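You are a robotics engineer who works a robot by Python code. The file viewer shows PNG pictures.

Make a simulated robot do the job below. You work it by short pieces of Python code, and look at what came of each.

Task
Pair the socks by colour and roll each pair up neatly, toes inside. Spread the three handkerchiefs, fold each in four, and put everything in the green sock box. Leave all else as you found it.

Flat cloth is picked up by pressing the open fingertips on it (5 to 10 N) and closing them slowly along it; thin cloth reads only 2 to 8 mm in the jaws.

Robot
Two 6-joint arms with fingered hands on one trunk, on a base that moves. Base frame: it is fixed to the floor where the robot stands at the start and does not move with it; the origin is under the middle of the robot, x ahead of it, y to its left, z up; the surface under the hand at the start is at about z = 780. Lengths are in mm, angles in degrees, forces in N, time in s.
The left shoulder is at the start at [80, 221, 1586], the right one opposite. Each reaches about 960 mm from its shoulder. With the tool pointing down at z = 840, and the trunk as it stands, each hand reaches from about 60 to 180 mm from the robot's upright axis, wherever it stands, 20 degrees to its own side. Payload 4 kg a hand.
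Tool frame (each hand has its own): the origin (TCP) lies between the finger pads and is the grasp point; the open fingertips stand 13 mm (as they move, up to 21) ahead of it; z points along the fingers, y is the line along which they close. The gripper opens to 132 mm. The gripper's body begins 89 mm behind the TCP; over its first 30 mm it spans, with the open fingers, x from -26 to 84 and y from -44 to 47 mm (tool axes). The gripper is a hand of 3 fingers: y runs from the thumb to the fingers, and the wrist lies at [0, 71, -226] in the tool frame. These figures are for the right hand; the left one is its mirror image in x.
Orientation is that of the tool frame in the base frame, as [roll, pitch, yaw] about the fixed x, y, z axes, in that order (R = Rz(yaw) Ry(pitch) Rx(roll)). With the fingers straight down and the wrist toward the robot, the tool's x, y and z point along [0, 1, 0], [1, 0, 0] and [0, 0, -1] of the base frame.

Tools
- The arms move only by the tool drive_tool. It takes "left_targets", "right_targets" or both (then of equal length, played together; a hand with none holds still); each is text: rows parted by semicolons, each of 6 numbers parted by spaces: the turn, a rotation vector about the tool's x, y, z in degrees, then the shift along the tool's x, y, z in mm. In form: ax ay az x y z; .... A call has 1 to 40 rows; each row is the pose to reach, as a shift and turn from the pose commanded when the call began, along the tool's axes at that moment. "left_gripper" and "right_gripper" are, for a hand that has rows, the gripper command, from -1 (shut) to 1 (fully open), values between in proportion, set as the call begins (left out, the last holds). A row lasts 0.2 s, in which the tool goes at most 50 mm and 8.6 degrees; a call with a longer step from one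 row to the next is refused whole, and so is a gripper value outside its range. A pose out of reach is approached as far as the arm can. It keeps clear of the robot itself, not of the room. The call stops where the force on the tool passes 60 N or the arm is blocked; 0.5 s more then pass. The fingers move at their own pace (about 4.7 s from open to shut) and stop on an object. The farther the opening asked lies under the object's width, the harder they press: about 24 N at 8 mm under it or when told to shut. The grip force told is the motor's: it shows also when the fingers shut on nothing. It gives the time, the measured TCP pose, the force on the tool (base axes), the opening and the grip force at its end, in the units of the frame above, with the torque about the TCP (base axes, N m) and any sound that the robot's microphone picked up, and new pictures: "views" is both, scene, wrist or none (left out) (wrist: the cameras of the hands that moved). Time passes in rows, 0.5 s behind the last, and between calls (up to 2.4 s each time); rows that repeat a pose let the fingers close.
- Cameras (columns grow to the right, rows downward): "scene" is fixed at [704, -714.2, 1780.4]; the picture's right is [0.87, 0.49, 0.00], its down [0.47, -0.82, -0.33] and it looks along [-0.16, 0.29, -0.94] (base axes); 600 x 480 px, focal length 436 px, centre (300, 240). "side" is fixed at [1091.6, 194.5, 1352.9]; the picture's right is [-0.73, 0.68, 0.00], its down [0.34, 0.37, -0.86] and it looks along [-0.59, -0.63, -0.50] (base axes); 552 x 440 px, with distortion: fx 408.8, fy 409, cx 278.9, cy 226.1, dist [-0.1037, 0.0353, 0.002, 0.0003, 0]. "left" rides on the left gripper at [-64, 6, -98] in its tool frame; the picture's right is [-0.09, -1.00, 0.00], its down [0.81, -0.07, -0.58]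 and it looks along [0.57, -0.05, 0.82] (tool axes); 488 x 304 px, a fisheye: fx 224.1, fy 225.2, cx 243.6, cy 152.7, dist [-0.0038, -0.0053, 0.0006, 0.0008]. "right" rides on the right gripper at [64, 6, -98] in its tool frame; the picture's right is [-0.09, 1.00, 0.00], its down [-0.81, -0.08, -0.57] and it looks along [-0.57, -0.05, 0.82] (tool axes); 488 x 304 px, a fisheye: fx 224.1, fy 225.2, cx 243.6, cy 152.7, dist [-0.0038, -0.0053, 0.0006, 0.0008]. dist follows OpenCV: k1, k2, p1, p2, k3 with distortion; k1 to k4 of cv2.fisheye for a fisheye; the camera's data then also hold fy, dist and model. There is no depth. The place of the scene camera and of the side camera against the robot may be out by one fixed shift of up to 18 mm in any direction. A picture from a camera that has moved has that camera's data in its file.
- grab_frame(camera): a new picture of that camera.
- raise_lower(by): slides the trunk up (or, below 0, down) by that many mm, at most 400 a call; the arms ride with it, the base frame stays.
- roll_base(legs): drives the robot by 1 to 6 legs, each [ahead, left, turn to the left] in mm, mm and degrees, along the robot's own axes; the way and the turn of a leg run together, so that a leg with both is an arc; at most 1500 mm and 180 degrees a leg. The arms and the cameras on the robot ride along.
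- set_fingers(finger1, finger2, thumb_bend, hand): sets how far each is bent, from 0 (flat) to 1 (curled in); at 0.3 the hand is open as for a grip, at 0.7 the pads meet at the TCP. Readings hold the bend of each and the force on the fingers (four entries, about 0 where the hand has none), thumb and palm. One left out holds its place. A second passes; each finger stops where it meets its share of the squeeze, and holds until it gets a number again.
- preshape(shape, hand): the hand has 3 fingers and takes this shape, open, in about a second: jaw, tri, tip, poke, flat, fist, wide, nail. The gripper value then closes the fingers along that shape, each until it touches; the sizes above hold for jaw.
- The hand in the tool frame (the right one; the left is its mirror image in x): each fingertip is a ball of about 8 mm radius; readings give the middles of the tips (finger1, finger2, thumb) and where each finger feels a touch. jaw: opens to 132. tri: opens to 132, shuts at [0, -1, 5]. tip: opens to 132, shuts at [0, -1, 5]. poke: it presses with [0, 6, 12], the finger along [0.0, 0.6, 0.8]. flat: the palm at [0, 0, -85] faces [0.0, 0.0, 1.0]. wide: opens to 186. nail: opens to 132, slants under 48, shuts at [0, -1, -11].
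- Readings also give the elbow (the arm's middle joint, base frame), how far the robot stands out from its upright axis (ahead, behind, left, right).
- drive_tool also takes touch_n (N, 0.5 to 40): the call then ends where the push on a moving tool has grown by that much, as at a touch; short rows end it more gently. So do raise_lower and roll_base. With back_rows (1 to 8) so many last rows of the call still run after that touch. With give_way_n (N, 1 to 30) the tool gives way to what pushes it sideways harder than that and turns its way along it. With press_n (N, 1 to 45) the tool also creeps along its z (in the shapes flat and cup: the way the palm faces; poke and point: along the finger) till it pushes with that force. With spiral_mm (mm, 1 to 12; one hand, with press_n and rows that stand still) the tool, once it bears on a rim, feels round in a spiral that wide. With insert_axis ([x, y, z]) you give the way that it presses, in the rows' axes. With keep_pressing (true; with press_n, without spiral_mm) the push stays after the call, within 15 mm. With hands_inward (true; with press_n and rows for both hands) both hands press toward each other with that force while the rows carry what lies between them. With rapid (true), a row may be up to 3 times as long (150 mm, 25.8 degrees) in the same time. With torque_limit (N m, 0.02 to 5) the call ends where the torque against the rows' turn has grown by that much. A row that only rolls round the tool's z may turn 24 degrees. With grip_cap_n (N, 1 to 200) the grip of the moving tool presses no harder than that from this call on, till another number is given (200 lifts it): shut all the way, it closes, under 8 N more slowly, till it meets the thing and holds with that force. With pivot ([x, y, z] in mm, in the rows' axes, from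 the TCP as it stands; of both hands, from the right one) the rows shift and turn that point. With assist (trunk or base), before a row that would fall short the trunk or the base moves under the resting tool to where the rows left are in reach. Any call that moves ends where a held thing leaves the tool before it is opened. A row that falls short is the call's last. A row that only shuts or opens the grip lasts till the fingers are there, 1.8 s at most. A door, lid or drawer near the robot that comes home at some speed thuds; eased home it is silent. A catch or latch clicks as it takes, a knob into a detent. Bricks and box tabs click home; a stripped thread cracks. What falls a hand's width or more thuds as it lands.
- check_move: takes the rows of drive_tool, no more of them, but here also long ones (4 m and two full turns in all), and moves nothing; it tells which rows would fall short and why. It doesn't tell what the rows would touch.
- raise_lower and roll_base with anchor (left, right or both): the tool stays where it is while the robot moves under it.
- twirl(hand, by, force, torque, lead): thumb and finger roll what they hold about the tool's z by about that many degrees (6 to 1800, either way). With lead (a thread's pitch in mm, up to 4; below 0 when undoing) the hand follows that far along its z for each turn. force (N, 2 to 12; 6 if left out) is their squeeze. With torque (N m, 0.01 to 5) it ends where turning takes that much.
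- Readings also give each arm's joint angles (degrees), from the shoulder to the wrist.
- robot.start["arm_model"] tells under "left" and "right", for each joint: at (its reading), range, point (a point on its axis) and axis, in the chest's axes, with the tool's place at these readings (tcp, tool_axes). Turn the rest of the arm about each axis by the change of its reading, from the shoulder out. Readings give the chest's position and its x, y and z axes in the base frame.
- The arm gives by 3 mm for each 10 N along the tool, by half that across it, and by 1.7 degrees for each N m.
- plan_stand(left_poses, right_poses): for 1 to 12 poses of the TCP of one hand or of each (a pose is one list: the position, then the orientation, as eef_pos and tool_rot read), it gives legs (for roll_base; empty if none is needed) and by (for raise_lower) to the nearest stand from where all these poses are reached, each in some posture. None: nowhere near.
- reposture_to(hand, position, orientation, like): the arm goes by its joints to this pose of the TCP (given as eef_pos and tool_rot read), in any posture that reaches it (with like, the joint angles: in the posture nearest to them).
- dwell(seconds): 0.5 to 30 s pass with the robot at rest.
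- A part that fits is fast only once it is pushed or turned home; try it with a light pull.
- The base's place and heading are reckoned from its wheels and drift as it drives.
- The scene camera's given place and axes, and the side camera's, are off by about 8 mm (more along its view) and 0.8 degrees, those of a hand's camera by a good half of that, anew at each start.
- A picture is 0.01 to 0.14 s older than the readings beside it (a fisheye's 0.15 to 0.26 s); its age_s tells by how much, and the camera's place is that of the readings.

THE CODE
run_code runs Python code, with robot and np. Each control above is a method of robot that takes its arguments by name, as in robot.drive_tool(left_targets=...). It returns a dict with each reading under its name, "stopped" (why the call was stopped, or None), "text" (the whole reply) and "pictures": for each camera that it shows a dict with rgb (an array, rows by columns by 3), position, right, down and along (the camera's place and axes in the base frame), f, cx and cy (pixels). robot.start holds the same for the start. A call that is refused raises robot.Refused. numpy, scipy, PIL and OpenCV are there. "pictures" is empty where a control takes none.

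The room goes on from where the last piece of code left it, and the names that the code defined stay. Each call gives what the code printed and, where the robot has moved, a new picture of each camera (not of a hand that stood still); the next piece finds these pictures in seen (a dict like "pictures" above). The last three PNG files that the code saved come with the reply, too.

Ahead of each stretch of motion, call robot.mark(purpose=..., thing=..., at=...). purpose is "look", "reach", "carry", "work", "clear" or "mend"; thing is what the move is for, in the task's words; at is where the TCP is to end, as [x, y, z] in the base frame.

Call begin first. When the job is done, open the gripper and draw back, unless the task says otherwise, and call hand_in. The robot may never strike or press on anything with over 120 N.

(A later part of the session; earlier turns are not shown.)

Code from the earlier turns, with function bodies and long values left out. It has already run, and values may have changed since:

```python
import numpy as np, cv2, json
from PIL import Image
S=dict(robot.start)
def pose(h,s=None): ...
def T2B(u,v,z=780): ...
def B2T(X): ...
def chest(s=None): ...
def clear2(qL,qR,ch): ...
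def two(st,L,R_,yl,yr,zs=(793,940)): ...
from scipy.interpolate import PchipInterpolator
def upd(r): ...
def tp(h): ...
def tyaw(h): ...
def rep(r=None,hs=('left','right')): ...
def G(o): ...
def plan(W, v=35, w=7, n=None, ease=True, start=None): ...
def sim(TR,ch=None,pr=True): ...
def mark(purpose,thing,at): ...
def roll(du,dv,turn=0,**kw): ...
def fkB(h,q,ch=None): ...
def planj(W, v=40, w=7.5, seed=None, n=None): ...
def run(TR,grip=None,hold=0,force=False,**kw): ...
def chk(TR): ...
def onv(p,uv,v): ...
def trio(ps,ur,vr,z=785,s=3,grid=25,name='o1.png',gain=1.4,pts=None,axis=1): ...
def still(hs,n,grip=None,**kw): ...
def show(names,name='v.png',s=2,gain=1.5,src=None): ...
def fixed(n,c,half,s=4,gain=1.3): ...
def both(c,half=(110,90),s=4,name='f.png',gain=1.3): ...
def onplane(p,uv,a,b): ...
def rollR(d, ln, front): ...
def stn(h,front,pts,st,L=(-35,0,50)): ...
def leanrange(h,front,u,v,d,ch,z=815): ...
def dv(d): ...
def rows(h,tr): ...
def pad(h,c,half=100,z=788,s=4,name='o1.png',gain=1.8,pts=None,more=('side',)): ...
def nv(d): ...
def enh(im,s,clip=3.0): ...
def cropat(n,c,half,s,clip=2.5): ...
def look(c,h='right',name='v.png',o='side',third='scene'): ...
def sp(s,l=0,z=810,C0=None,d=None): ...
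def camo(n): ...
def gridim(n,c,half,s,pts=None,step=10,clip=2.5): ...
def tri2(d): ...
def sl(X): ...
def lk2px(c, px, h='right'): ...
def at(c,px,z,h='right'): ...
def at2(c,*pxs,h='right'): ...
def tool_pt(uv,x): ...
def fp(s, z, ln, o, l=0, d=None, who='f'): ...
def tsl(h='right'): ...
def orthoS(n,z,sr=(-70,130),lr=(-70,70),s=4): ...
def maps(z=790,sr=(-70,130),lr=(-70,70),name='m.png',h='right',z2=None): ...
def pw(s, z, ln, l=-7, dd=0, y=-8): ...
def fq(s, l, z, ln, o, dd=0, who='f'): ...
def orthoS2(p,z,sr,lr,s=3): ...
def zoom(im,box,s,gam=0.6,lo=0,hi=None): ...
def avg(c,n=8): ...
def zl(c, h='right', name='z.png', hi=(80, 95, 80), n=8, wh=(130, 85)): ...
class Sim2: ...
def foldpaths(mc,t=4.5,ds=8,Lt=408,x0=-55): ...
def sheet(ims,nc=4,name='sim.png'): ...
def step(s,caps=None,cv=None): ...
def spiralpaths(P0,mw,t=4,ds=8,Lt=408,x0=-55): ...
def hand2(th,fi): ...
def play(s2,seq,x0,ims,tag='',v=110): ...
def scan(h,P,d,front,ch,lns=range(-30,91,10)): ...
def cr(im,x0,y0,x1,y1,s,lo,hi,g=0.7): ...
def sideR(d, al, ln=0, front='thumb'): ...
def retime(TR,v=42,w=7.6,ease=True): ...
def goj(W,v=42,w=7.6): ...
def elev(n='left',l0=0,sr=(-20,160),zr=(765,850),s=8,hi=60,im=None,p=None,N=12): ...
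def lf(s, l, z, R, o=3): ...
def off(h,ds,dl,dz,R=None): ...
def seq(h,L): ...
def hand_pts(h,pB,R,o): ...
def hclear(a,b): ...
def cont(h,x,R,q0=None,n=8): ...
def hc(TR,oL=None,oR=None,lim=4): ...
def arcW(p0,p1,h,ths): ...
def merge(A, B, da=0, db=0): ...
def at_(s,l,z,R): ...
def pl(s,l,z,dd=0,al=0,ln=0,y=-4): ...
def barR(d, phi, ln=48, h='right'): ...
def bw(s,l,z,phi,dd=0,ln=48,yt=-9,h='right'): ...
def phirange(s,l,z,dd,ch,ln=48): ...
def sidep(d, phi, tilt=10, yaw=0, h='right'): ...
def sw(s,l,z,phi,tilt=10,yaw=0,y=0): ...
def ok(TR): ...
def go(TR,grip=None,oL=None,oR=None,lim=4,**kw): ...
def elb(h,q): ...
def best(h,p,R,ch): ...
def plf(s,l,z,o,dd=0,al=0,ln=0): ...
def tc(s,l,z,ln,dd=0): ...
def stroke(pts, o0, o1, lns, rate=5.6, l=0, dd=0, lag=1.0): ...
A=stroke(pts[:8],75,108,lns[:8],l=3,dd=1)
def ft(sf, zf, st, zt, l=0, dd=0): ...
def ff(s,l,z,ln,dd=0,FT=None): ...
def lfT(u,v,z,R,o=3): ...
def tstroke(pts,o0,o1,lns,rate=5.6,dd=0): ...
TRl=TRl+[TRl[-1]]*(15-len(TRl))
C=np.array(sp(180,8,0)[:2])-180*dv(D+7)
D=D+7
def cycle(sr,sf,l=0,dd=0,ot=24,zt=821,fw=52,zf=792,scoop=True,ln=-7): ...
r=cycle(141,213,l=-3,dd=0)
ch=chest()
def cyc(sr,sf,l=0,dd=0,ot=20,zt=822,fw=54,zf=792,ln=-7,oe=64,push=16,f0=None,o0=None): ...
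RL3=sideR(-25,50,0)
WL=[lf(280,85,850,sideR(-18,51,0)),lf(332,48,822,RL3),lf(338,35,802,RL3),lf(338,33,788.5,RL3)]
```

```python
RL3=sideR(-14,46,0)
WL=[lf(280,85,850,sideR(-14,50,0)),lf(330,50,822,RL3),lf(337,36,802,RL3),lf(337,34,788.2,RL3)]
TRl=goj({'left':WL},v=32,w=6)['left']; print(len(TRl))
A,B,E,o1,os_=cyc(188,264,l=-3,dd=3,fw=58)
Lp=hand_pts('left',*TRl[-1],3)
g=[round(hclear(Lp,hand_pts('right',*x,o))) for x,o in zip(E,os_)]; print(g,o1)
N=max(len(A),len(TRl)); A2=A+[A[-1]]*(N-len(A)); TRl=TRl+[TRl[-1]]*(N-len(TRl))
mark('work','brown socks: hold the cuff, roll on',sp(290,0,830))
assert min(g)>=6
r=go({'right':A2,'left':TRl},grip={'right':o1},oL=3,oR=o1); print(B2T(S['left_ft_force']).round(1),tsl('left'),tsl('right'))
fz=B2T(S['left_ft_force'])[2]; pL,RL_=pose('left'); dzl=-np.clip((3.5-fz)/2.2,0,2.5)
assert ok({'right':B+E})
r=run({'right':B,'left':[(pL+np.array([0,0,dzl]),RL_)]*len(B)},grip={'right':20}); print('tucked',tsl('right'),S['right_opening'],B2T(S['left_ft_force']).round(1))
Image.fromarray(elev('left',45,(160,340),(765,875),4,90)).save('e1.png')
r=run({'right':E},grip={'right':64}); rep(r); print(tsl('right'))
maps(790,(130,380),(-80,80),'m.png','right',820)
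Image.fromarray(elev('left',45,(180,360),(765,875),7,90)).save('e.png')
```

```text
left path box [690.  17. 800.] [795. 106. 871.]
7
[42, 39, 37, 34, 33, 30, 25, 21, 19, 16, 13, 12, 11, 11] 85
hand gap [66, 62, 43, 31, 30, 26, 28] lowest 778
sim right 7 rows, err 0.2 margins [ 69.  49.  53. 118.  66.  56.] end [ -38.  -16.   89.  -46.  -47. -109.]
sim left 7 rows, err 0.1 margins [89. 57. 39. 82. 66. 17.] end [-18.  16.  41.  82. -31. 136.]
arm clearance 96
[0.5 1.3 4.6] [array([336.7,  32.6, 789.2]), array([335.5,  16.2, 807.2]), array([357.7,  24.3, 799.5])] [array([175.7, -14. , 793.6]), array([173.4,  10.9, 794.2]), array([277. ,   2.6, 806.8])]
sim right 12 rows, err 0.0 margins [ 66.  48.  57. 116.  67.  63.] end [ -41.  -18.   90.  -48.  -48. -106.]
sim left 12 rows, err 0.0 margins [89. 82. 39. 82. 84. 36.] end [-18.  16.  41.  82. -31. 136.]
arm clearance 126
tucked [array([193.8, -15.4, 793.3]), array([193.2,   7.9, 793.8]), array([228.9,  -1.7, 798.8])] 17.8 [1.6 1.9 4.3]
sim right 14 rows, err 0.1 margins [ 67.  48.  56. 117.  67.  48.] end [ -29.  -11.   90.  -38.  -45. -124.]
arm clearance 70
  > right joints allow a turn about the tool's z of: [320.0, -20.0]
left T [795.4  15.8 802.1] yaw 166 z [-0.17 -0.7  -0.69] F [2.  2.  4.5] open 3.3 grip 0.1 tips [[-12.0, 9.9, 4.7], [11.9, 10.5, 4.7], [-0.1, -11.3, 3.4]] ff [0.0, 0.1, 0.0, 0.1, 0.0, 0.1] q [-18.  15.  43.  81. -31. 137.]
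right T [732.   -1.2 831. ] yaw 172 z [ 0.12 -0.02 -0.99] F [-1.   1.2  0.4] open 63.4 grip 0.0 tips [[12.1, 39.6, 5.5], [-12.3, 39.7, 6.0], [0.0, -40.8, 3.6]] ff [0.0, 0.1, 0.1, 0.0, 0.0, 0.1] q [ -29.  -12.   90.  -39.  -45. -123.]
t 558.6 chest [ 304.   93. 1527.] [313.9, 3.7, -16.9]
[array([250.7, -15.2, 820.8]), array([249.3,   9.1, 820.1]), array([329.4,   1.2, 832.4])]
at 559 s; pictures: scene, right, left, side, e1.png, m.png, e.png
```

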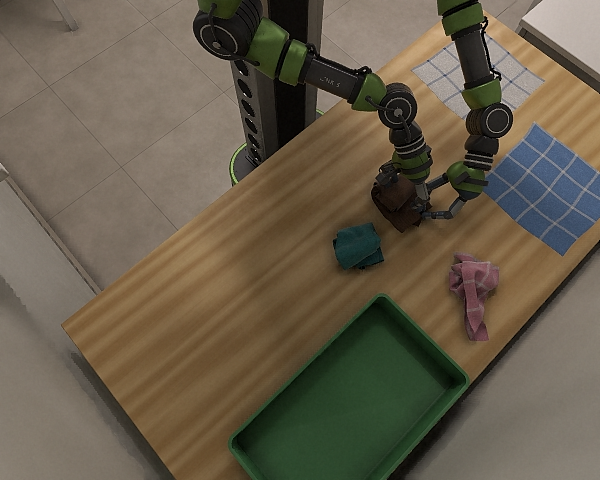

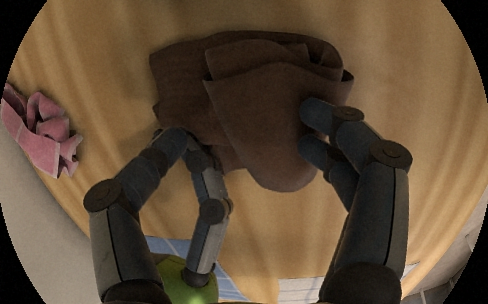

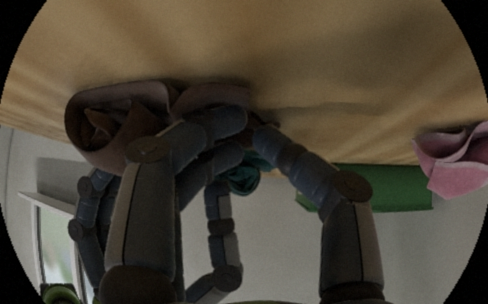

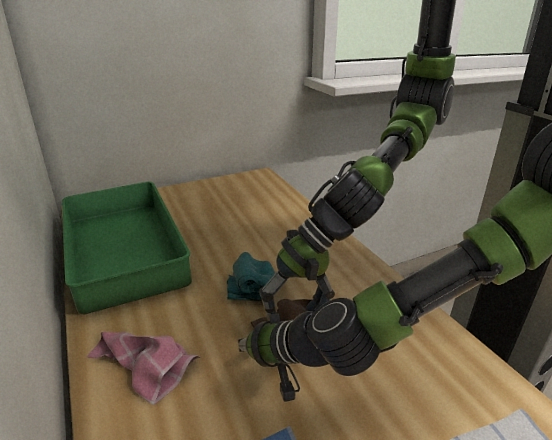

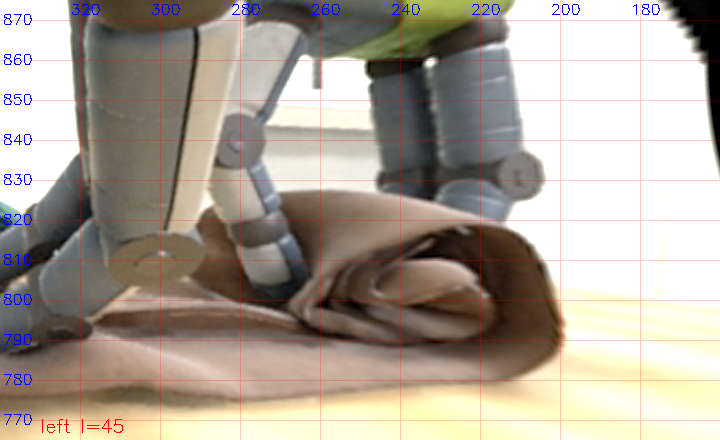

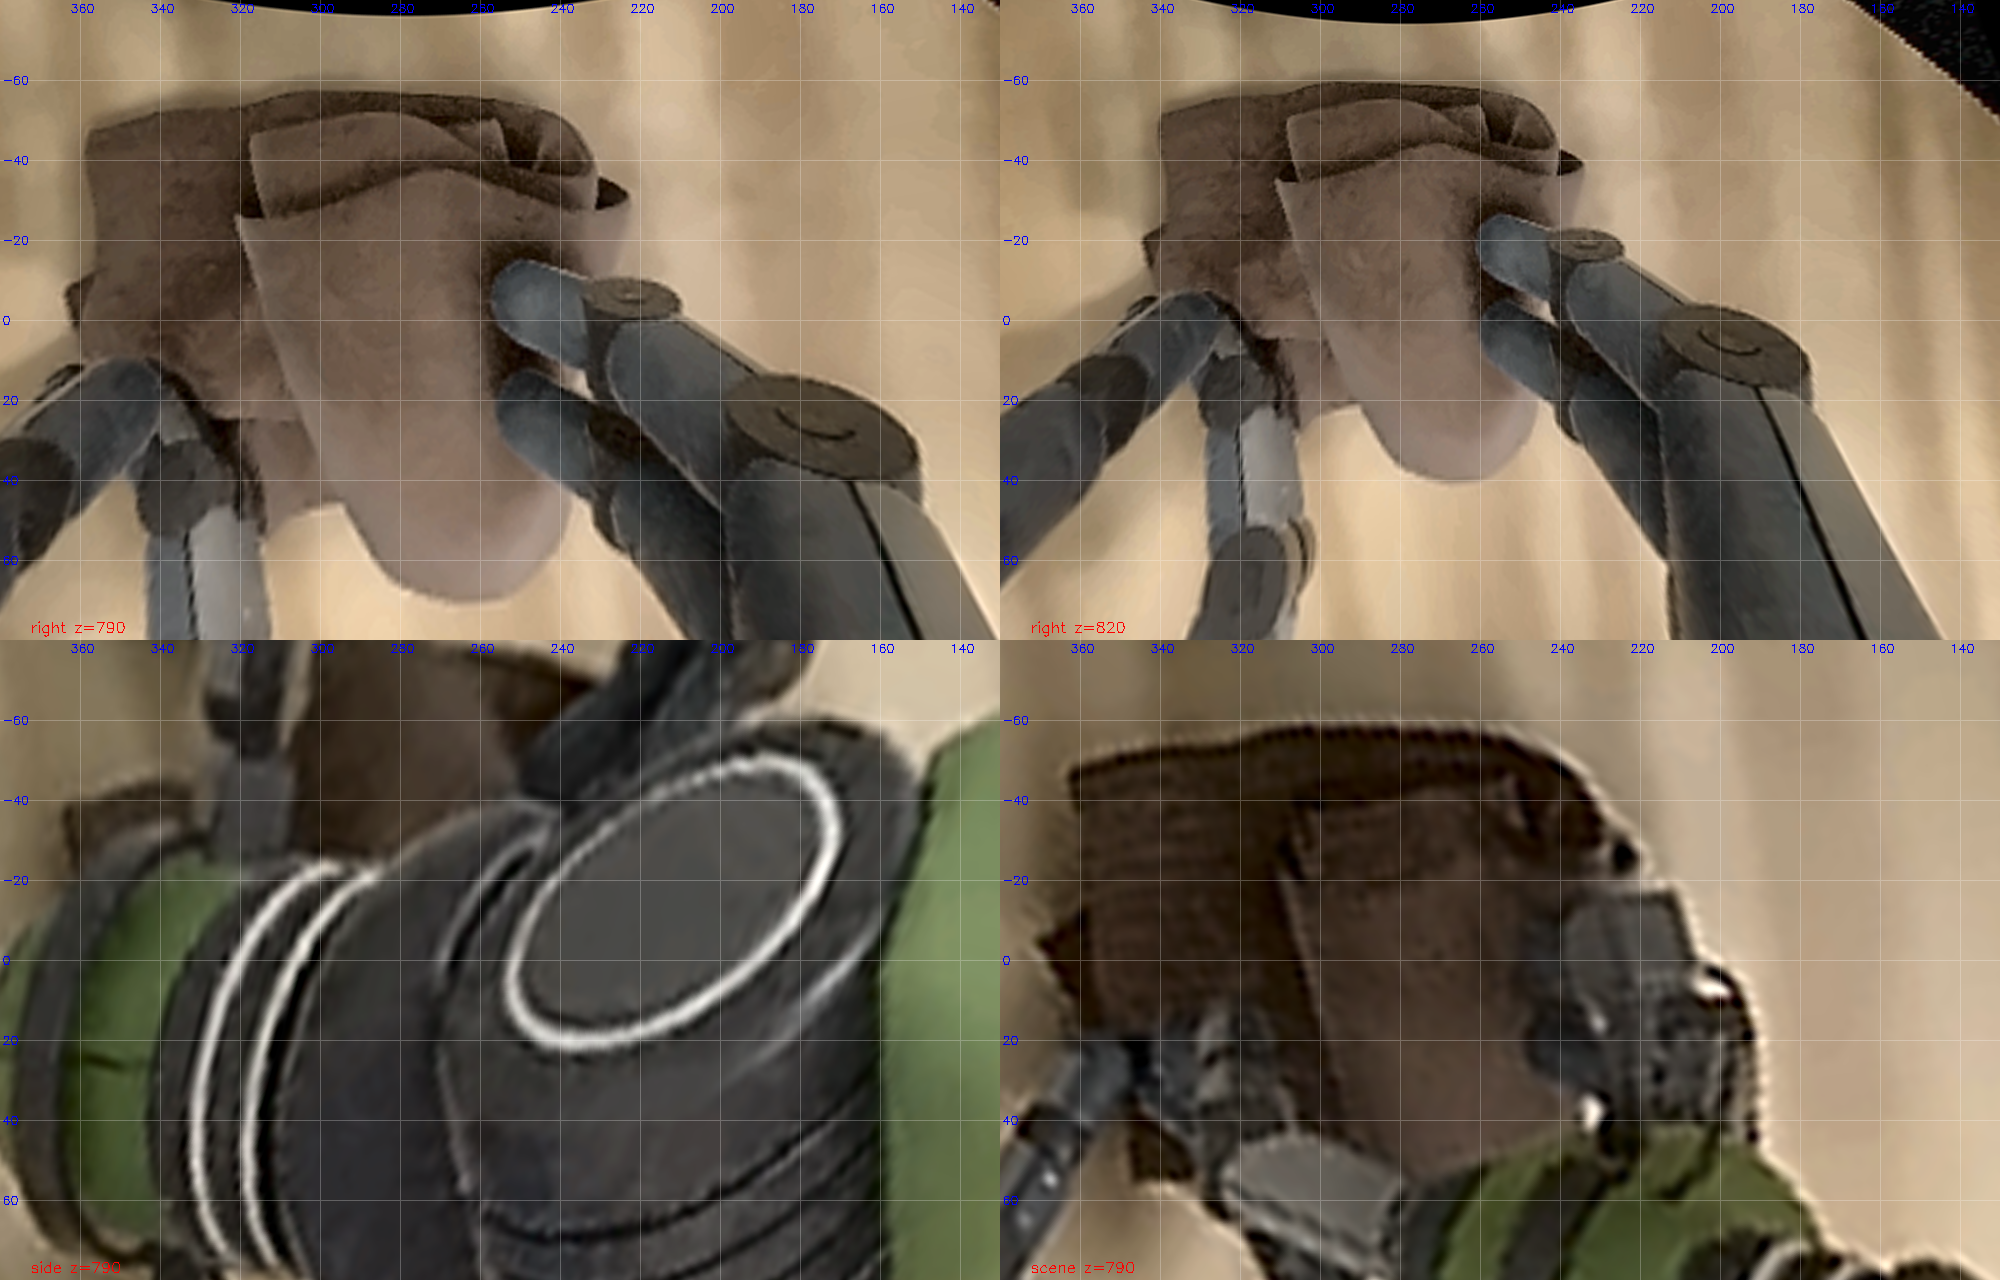

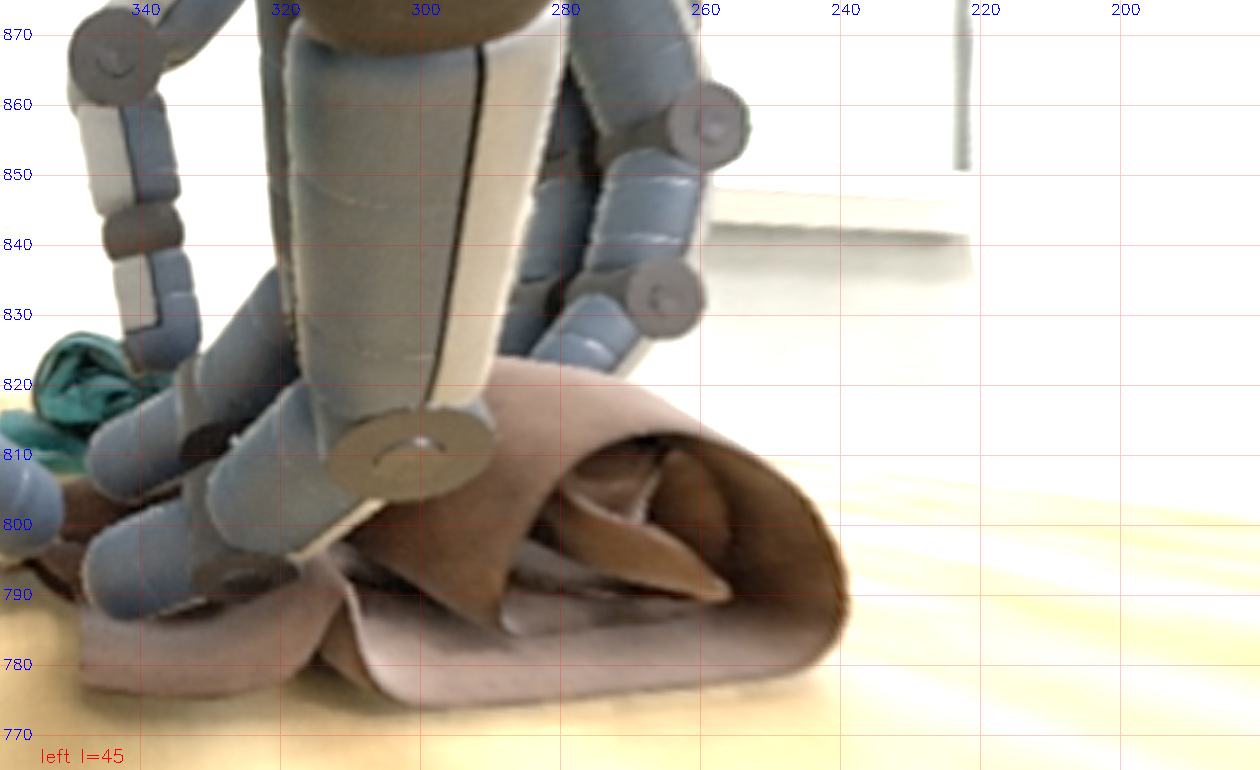

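```python
RLo=sideR(-10,53,0)
WL=[lf(338,46,812,RL3),lf(325,88,846,sideR(-12,50,0)),lf(296,108,862,RLo)]
WR=[fq(232,-4,822,-9,76,2),fq(217,-5,808,-11,88,1),fq(216,-5,792,-10,94,1)]
TR=goj({'right':WR,'left':WL},v=20,w=5)
mark('reach','brown socks: astride the roll',WR[-1][0])
r=go(TR,grip={'right':94},oL=3,oR=80); rep(r); print(tsl('right'),tsl('left'))
maps(790,(150,400),(-80,80),'m.png','right',820)
Image.fromarray(elev('left',45,(200,380),(765,875),7,90)).save('e.png')
```

```text
right path box [709.  -1. 807.] [732.   1. 834.]
left path box [769.  16. 803.] [798.  99. 874.]
hand gap [8, 13, 23, 38, 53, 64, 70, 68] lowest 784
sim right 8 rows, err 0.3 margins [ 73.  51.  55. 115.  69.  50.] end [ -33.  -13.   86.  -49.  -43. -109.]
sim left 8 rows, err 0.2 margins [90. 66. 43. 87. 69. 17.] end [ -4.  -0.  72.  69. -46. 155.]
arm clearance 76
  > left joints allow a turn about the tool's z of: [100.0, -10.0]
  > right joints allow a turn about the tool's z of: [310.0, -20.0]
left T [767.2  99.5 872.9] yaw 170 z [-0.14 -0.78 -0.61] F [ 2.  2. -1.] open 3.3 grip 0.0 tips [[-12.0, 9.9, 4.7], [11.9, 10.5, 4.7], [-0.1, -11.3, 3.4]] ff [0.1, 0.2, 0.0, 0.0, 0.1, 0.1] q [ -4.  -1.  73.  68. -47. 155.]
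right T [ 7.129e+02 -2.000e-01  8.069e+02] yaw 170 z [ 0.17 -0.03 -0.98] F [0.  0.5 0.9] open 95.7 grip 0.1 tips [[11.9, 55.2, 6.4], [-13.0, 54.6, 6.1], [0.5, -56.1, 6.0]] ff [0.0, 0.0, 0.1, 0.1, 0.0, 0.0] q [ -33.  -13.   86.  -49.  -44. -109.]
t 560.8 chest [ 304.   93. 1527.] [313.9, 3.7, -16.9]
[array([216.6, -16.4, 791. ]), array([216.8,   8.5, 791.4]), array([326. ,  -3.3, 810.7])] [array([293.9, 107.9, 860.5]), array([293.5,  93.4, 879.6]), array([315.2, 102. , 870.7])]
at 561 s; pictures: scene, right, left, side, m.png, e.png
```

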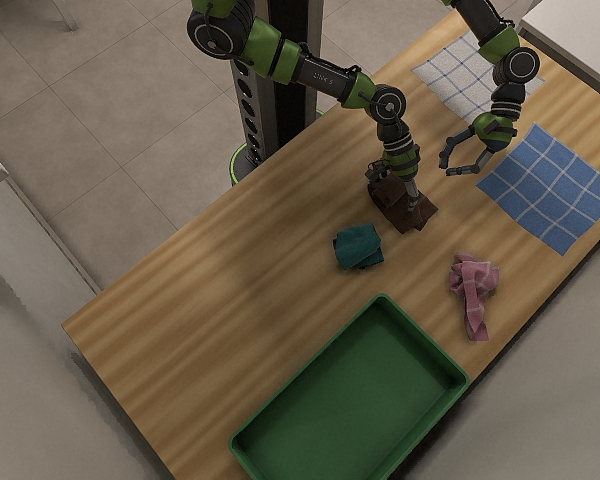

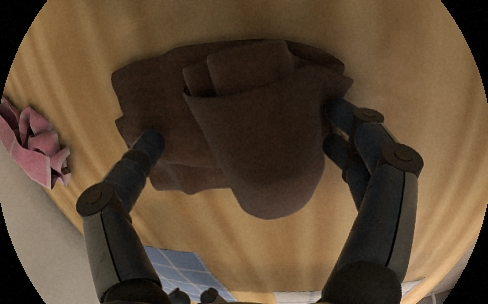

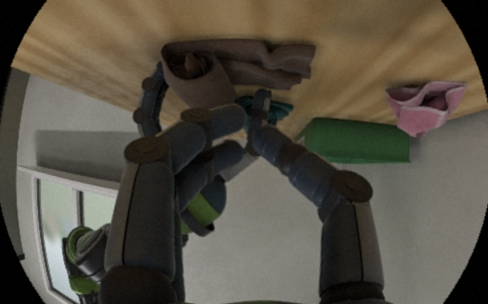

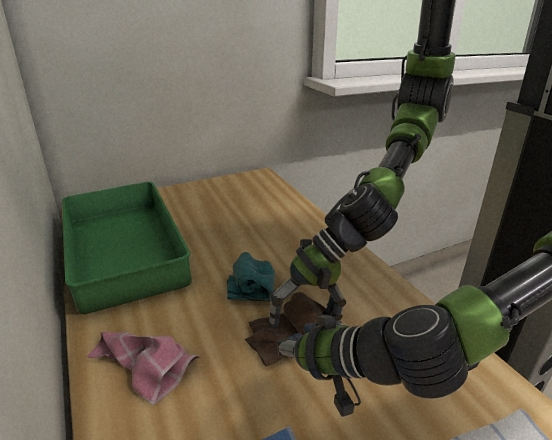

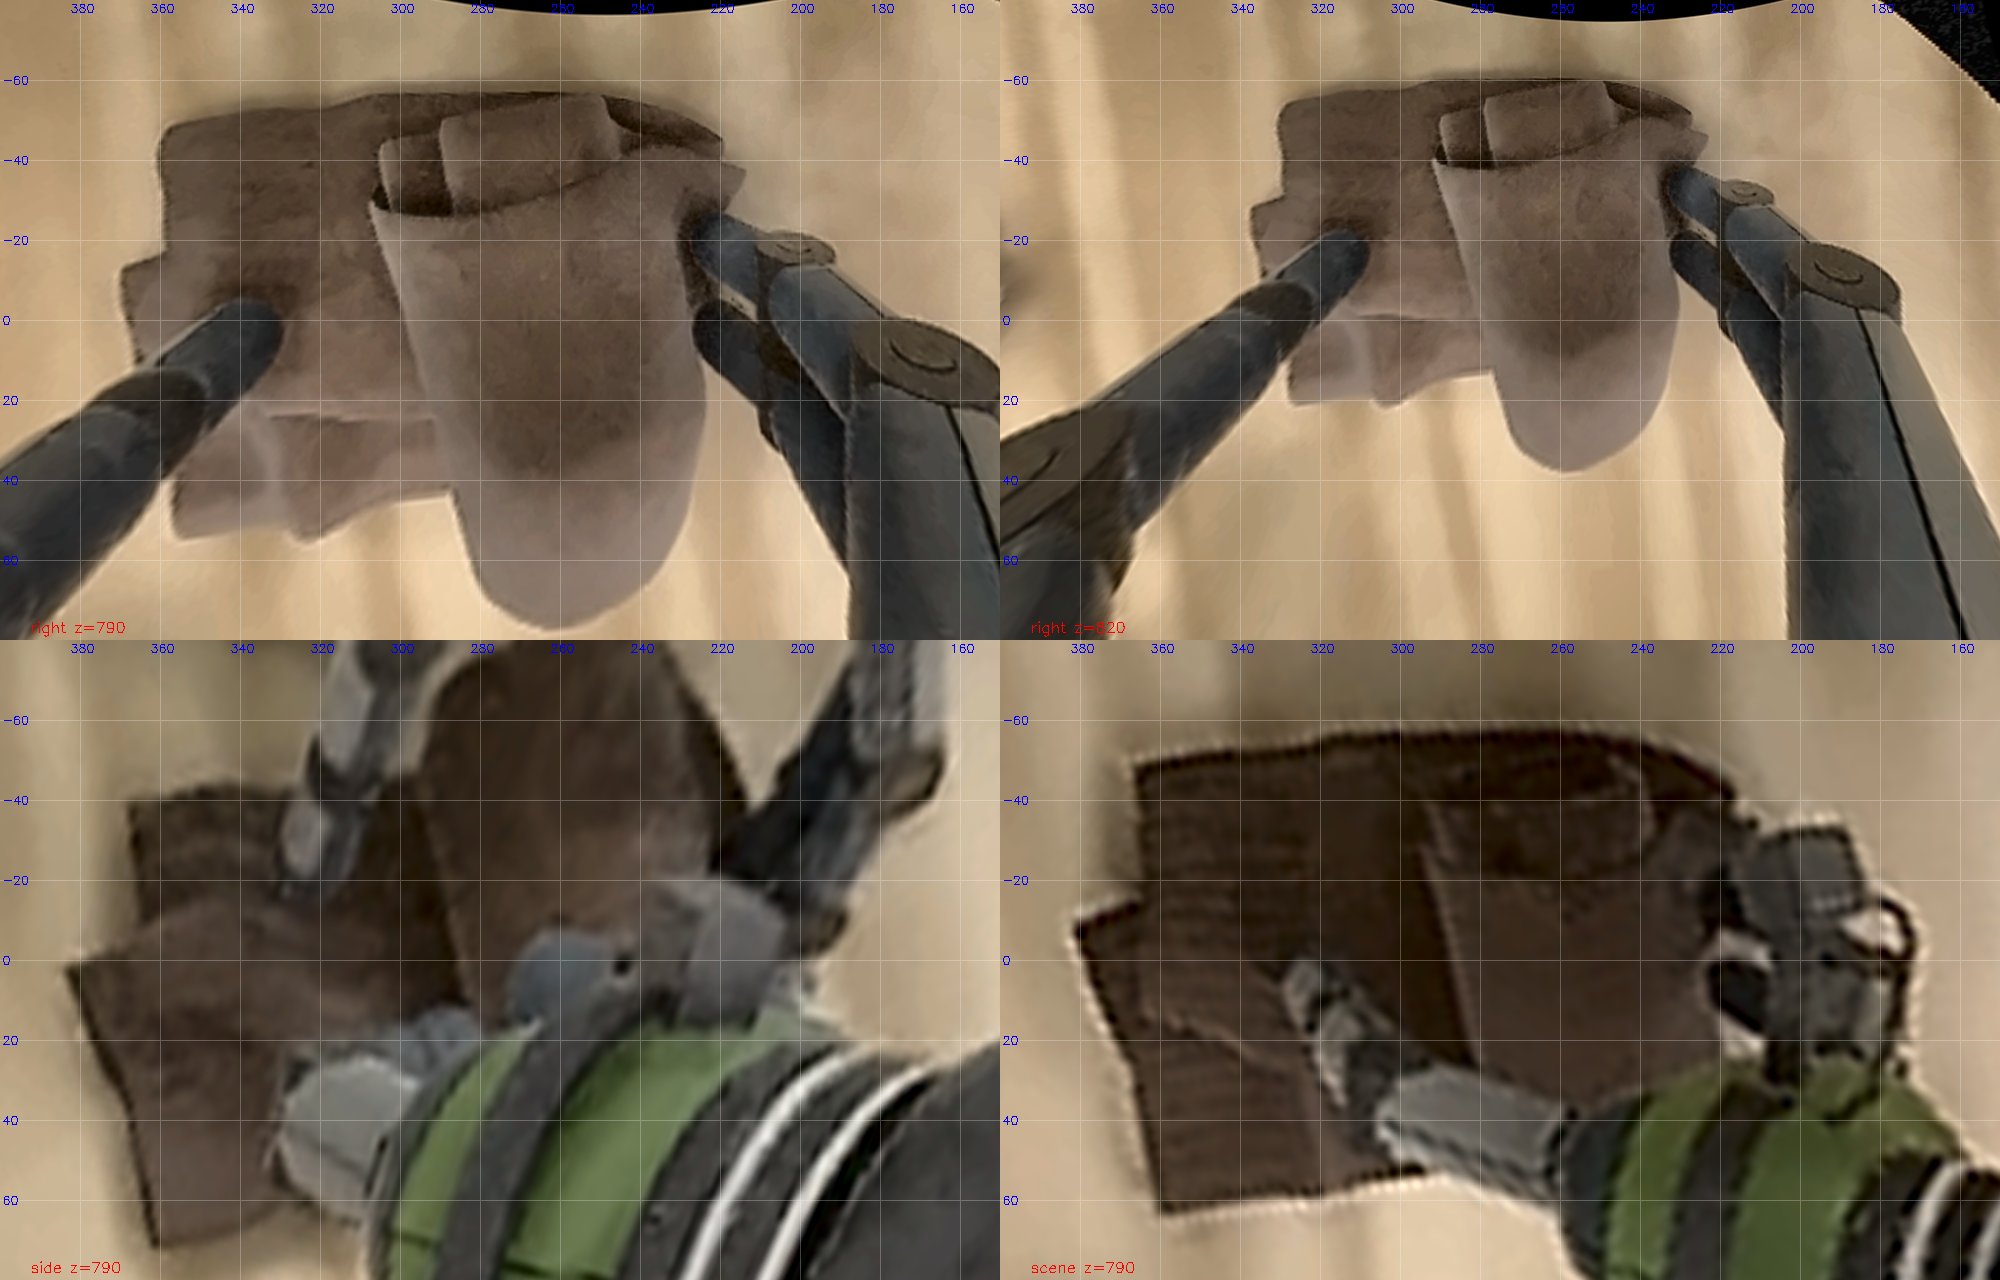

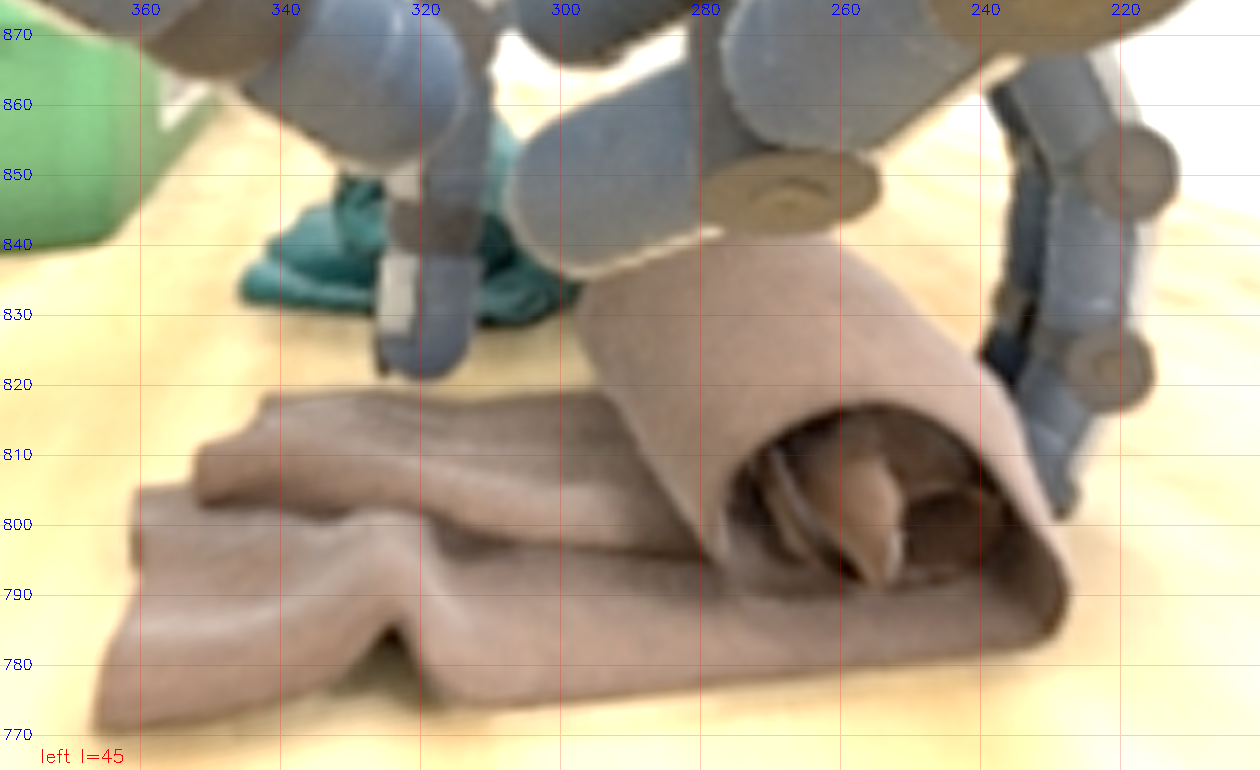

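```python
print(C,D); print(tsl('right'),tsl('left'))
a=avg('scene',6); b=avg('side',6)
Image.fromarray(np.hstack([cr(a,0,0,600,480,1.4,0,255,0.8)[:616],cr(b,0,0,552,440,1.4,0,255,0.8)])).save('a.png')
l=avg('left',8); r=avg('right',8)
Image.fromarray(np.hstack([cr(l,0,0,488,304,1.7,0,160,0.7),cr(r,0,0,488,304,1.7,0,160,0.7)])).save('b.png')
Image.fromarray(elev('left',20,(180,400),(765,860),7,hi=110)).save('c.png')
```

```text
[448.94033363  54.86379546] -11
[array([216.6, -16.4, 791. ]), array([216.8,   8.5, 791.4]), array([326. ,  -3.3, 810.7])] [array([293.9, 107.9, 860.5]), array([293.5,  93.4, 879.6]), array([315.2, 102. , 870.7])]
at 561 s; pictures: a.png, b.png, c.png
```

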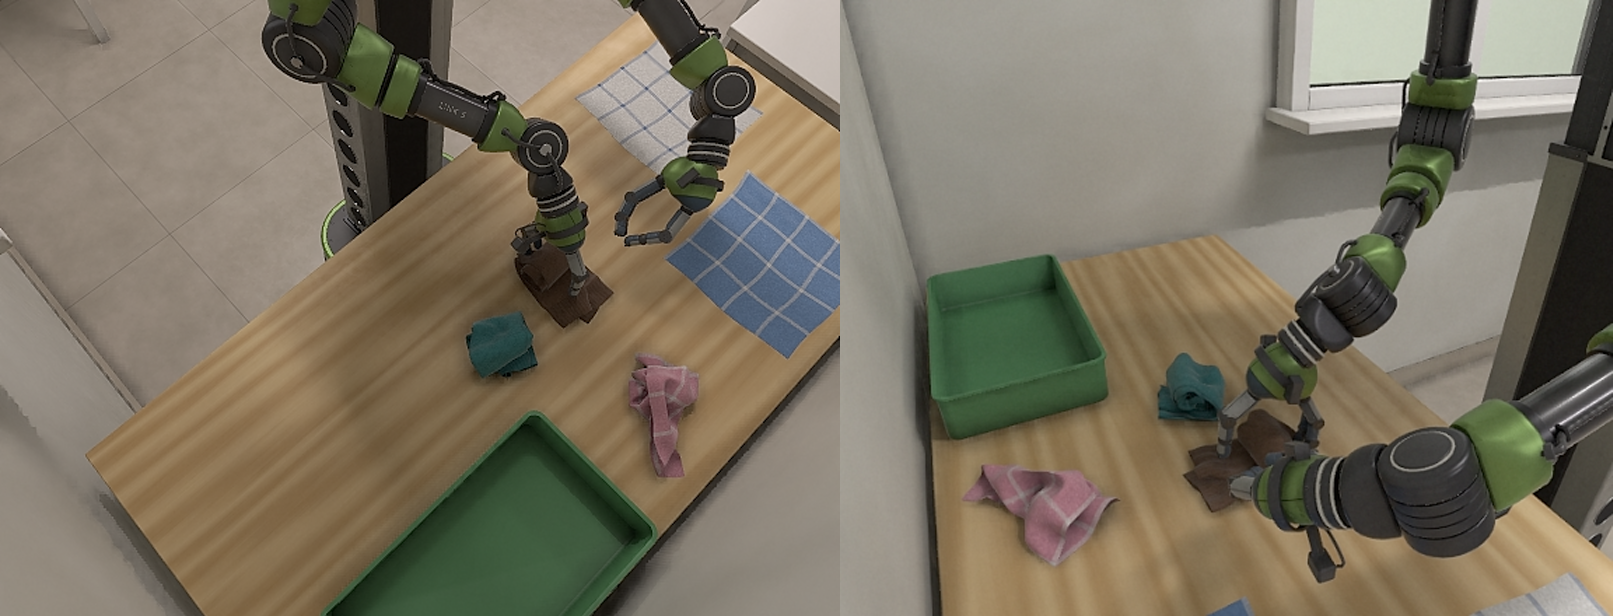

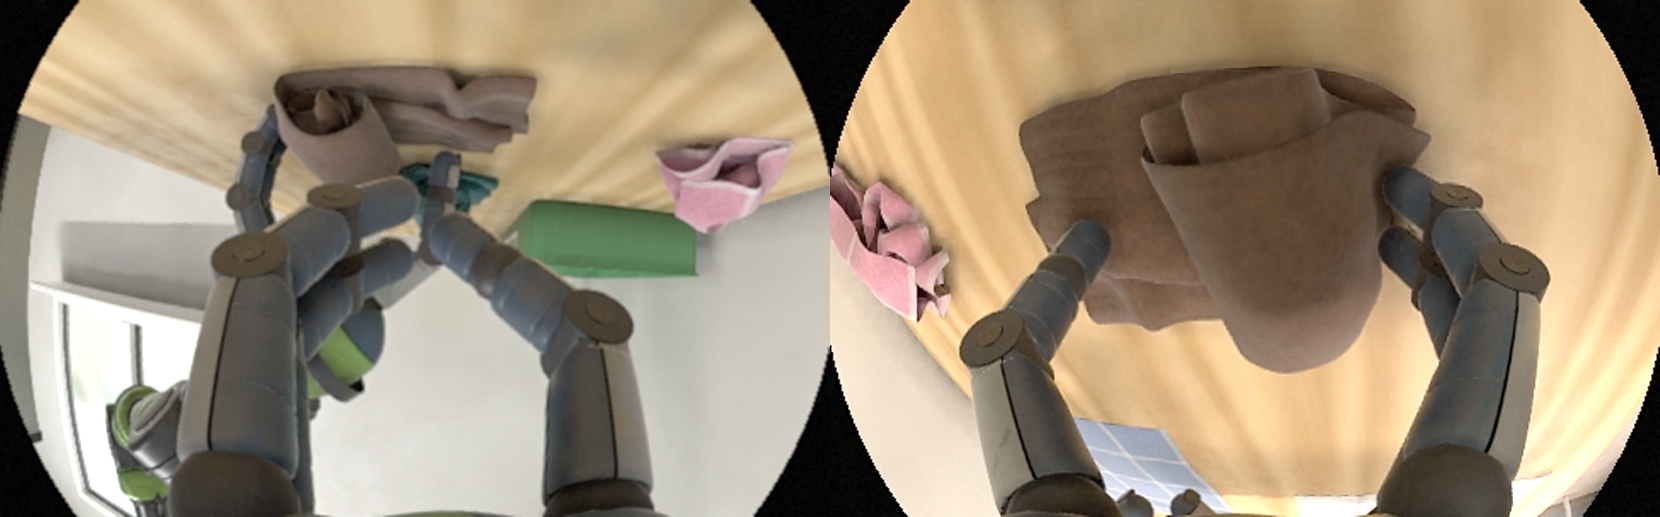

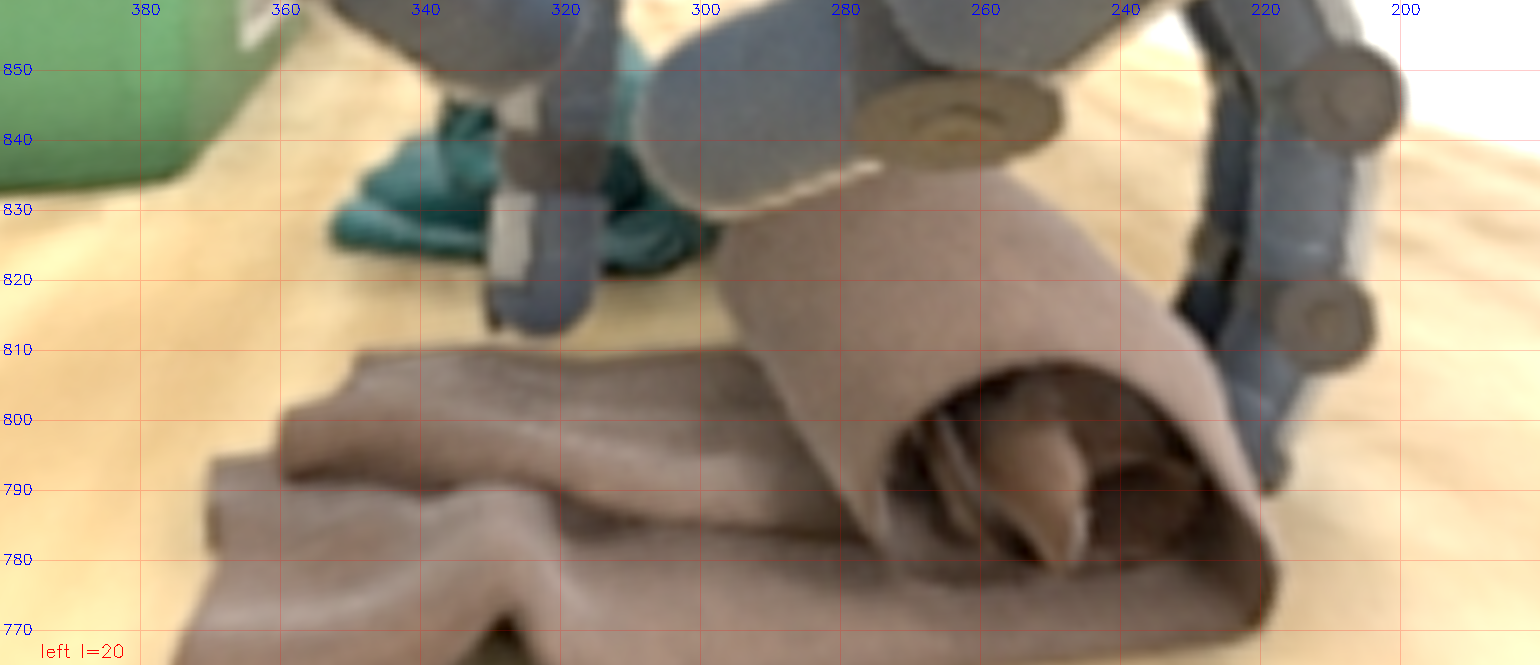

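```python
o0=95.7; o1=22; n=int(np.ceil((o0-o1)/5.6))+1
rowsR=[]
for i in range(1,n+1):
    o=max(o1,o0-5.6*i); f=(o0-o)/(o0-o1)
    sf=217+5*f; zf=791; zt=811-11*min(1,f*2.8)
    st=sf+np.sqrt((o+16)**2-(zt-zf)**2)
    (P,R),oo,ln=ft(sf,zf,st,zt,-3,1); rowsR.append((T2B(*P),R))
print(n,ln,st,P)
mark('work','brown sock pair',P)
r=go({'right':rowsR},grip={'right':o1},hold=1,oL=3,oR=60); rep(r,['right']); print(tsl('right'))
Image.fromarray(elev('left',20,(180,400),(765,860),7,hi=130)).save('c.png')
```

```text
15 -13.700233488371575 258.91882988394946 [683.41771764   5.88482466 799.38619262]
hand gap [67, 66, 66, 65, 65, 66, 67, 68, 70, 71, 73, 76, 76, 76, 76] lowest 776
sim right 15 rows, err 0.3 margins [ 67.  50.  61. 105.  69.  58.] end [-40. -16.  86. -59. -46. -96.]
arm clearance 118
  > right joints allow a turn about the tool's z of: [300.0, -30.0]
right T [683.8   6.1 799.1] yaw 170 z [ 0.23 -0.04 -0.97] F [0.5 0.6 0.3] open 17.5 grip 0.7 tips [[12.4, 18.0, 5.0], [-12.2, 17.7, 6.1], [0.3, -16.5, 4.4]] ff [0.1, 0.0, 0.1, 0.0, 0.0, 0.0] q [-41. -16.  86. -59. -47. -96.]
t 564.1 chest [ 304.   93. 1527.] [313.9, 3.7, -16.9]
[array([223.6, -15.6, 790. ]), array([223.9,   9. , 789.1]), array([256.9,  -3.1, 798.7])]
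at 566 s; pictures: scene, right, side, c.png
```

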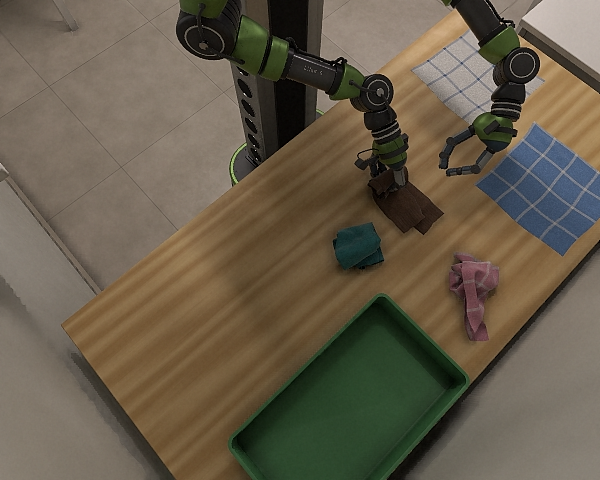

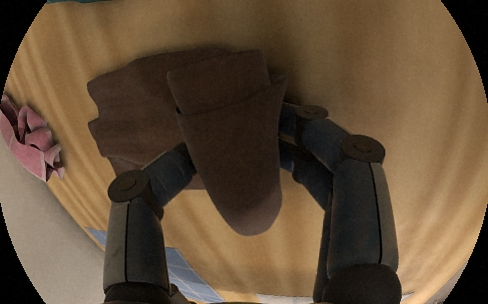

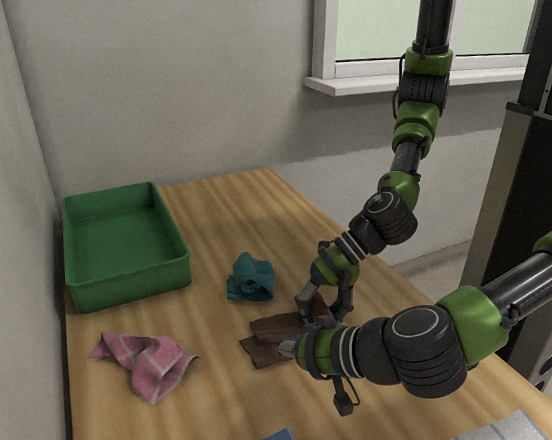

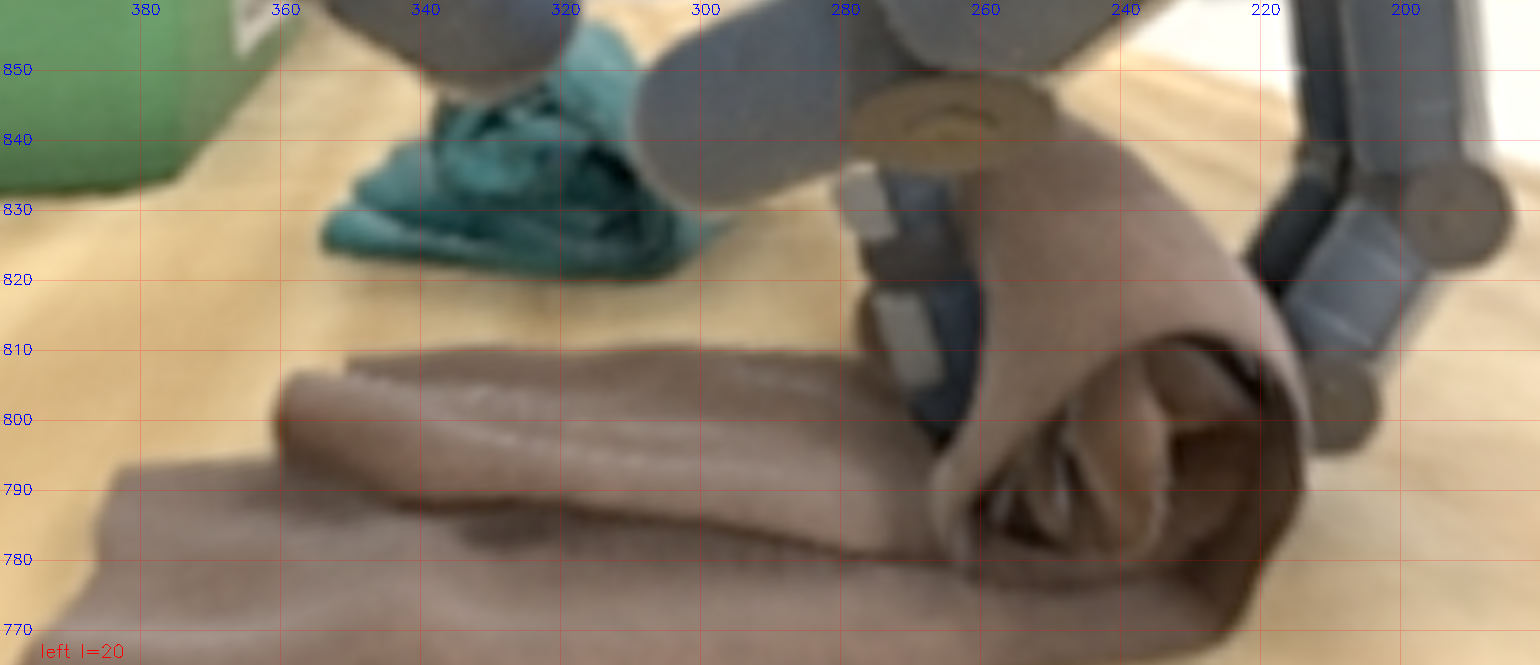

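```python
RL=sideR(-10,53)
W={'right':[pw(242,797,-11,-3,1,0),pw(246,812,10,-3,1,0),pw(254,828,42,-3,0,0),pw(264,833,68,-3,-1,0),pw(270,818,63,-3,-1,0)]}
TR=plan(W,v=14,w=5.5)
TR['right']=[pose('right')]*2+TR['right']
hc(TR,3,10,-99); print(ok(TR))
for p,R in TR['right'][::3]:
    pts=hand_pts('right',p,R,10)
    print(np.round(sl(B2T(p))) , np.round(np.min(np.array(pts[0] if isinstance(pts,tuple) else pts)[:,2])))
```

```text
hand gap [79, 79, 77, 73, 70, 67, 65, 64, 64, 64, 65, 66, 67, 68, 68, 67, 66, 65, 64, 63, 63] lowest 782
right hand would fall short: row 19, 20, 21 (row 19: the arm is stretched; short by 4.0 mm and 6.0 degrees; the last pose is in reach with the trunk moved by -150.0 mm; with assist the robot looks for a place from which the rows are in reach)
right fingertips at the last pose, as now bent (base frame): [[670.0, -211.0, 834.0], [680.0, -189.0, 833.0], [690.0, -209.0, 803.0]]
False
[240.  -3. 799.] 792.0
[242.  -3. 804.] 798.0
[246.  -3. 815.] 809.0
[251.  -3. 824.] 815.0
[256.  -3. 830.] 819.0
[261.  -3. 833.] 819.0
[268.  -3. 835.] 805.0
at 566 s; pictures: scene, side
```

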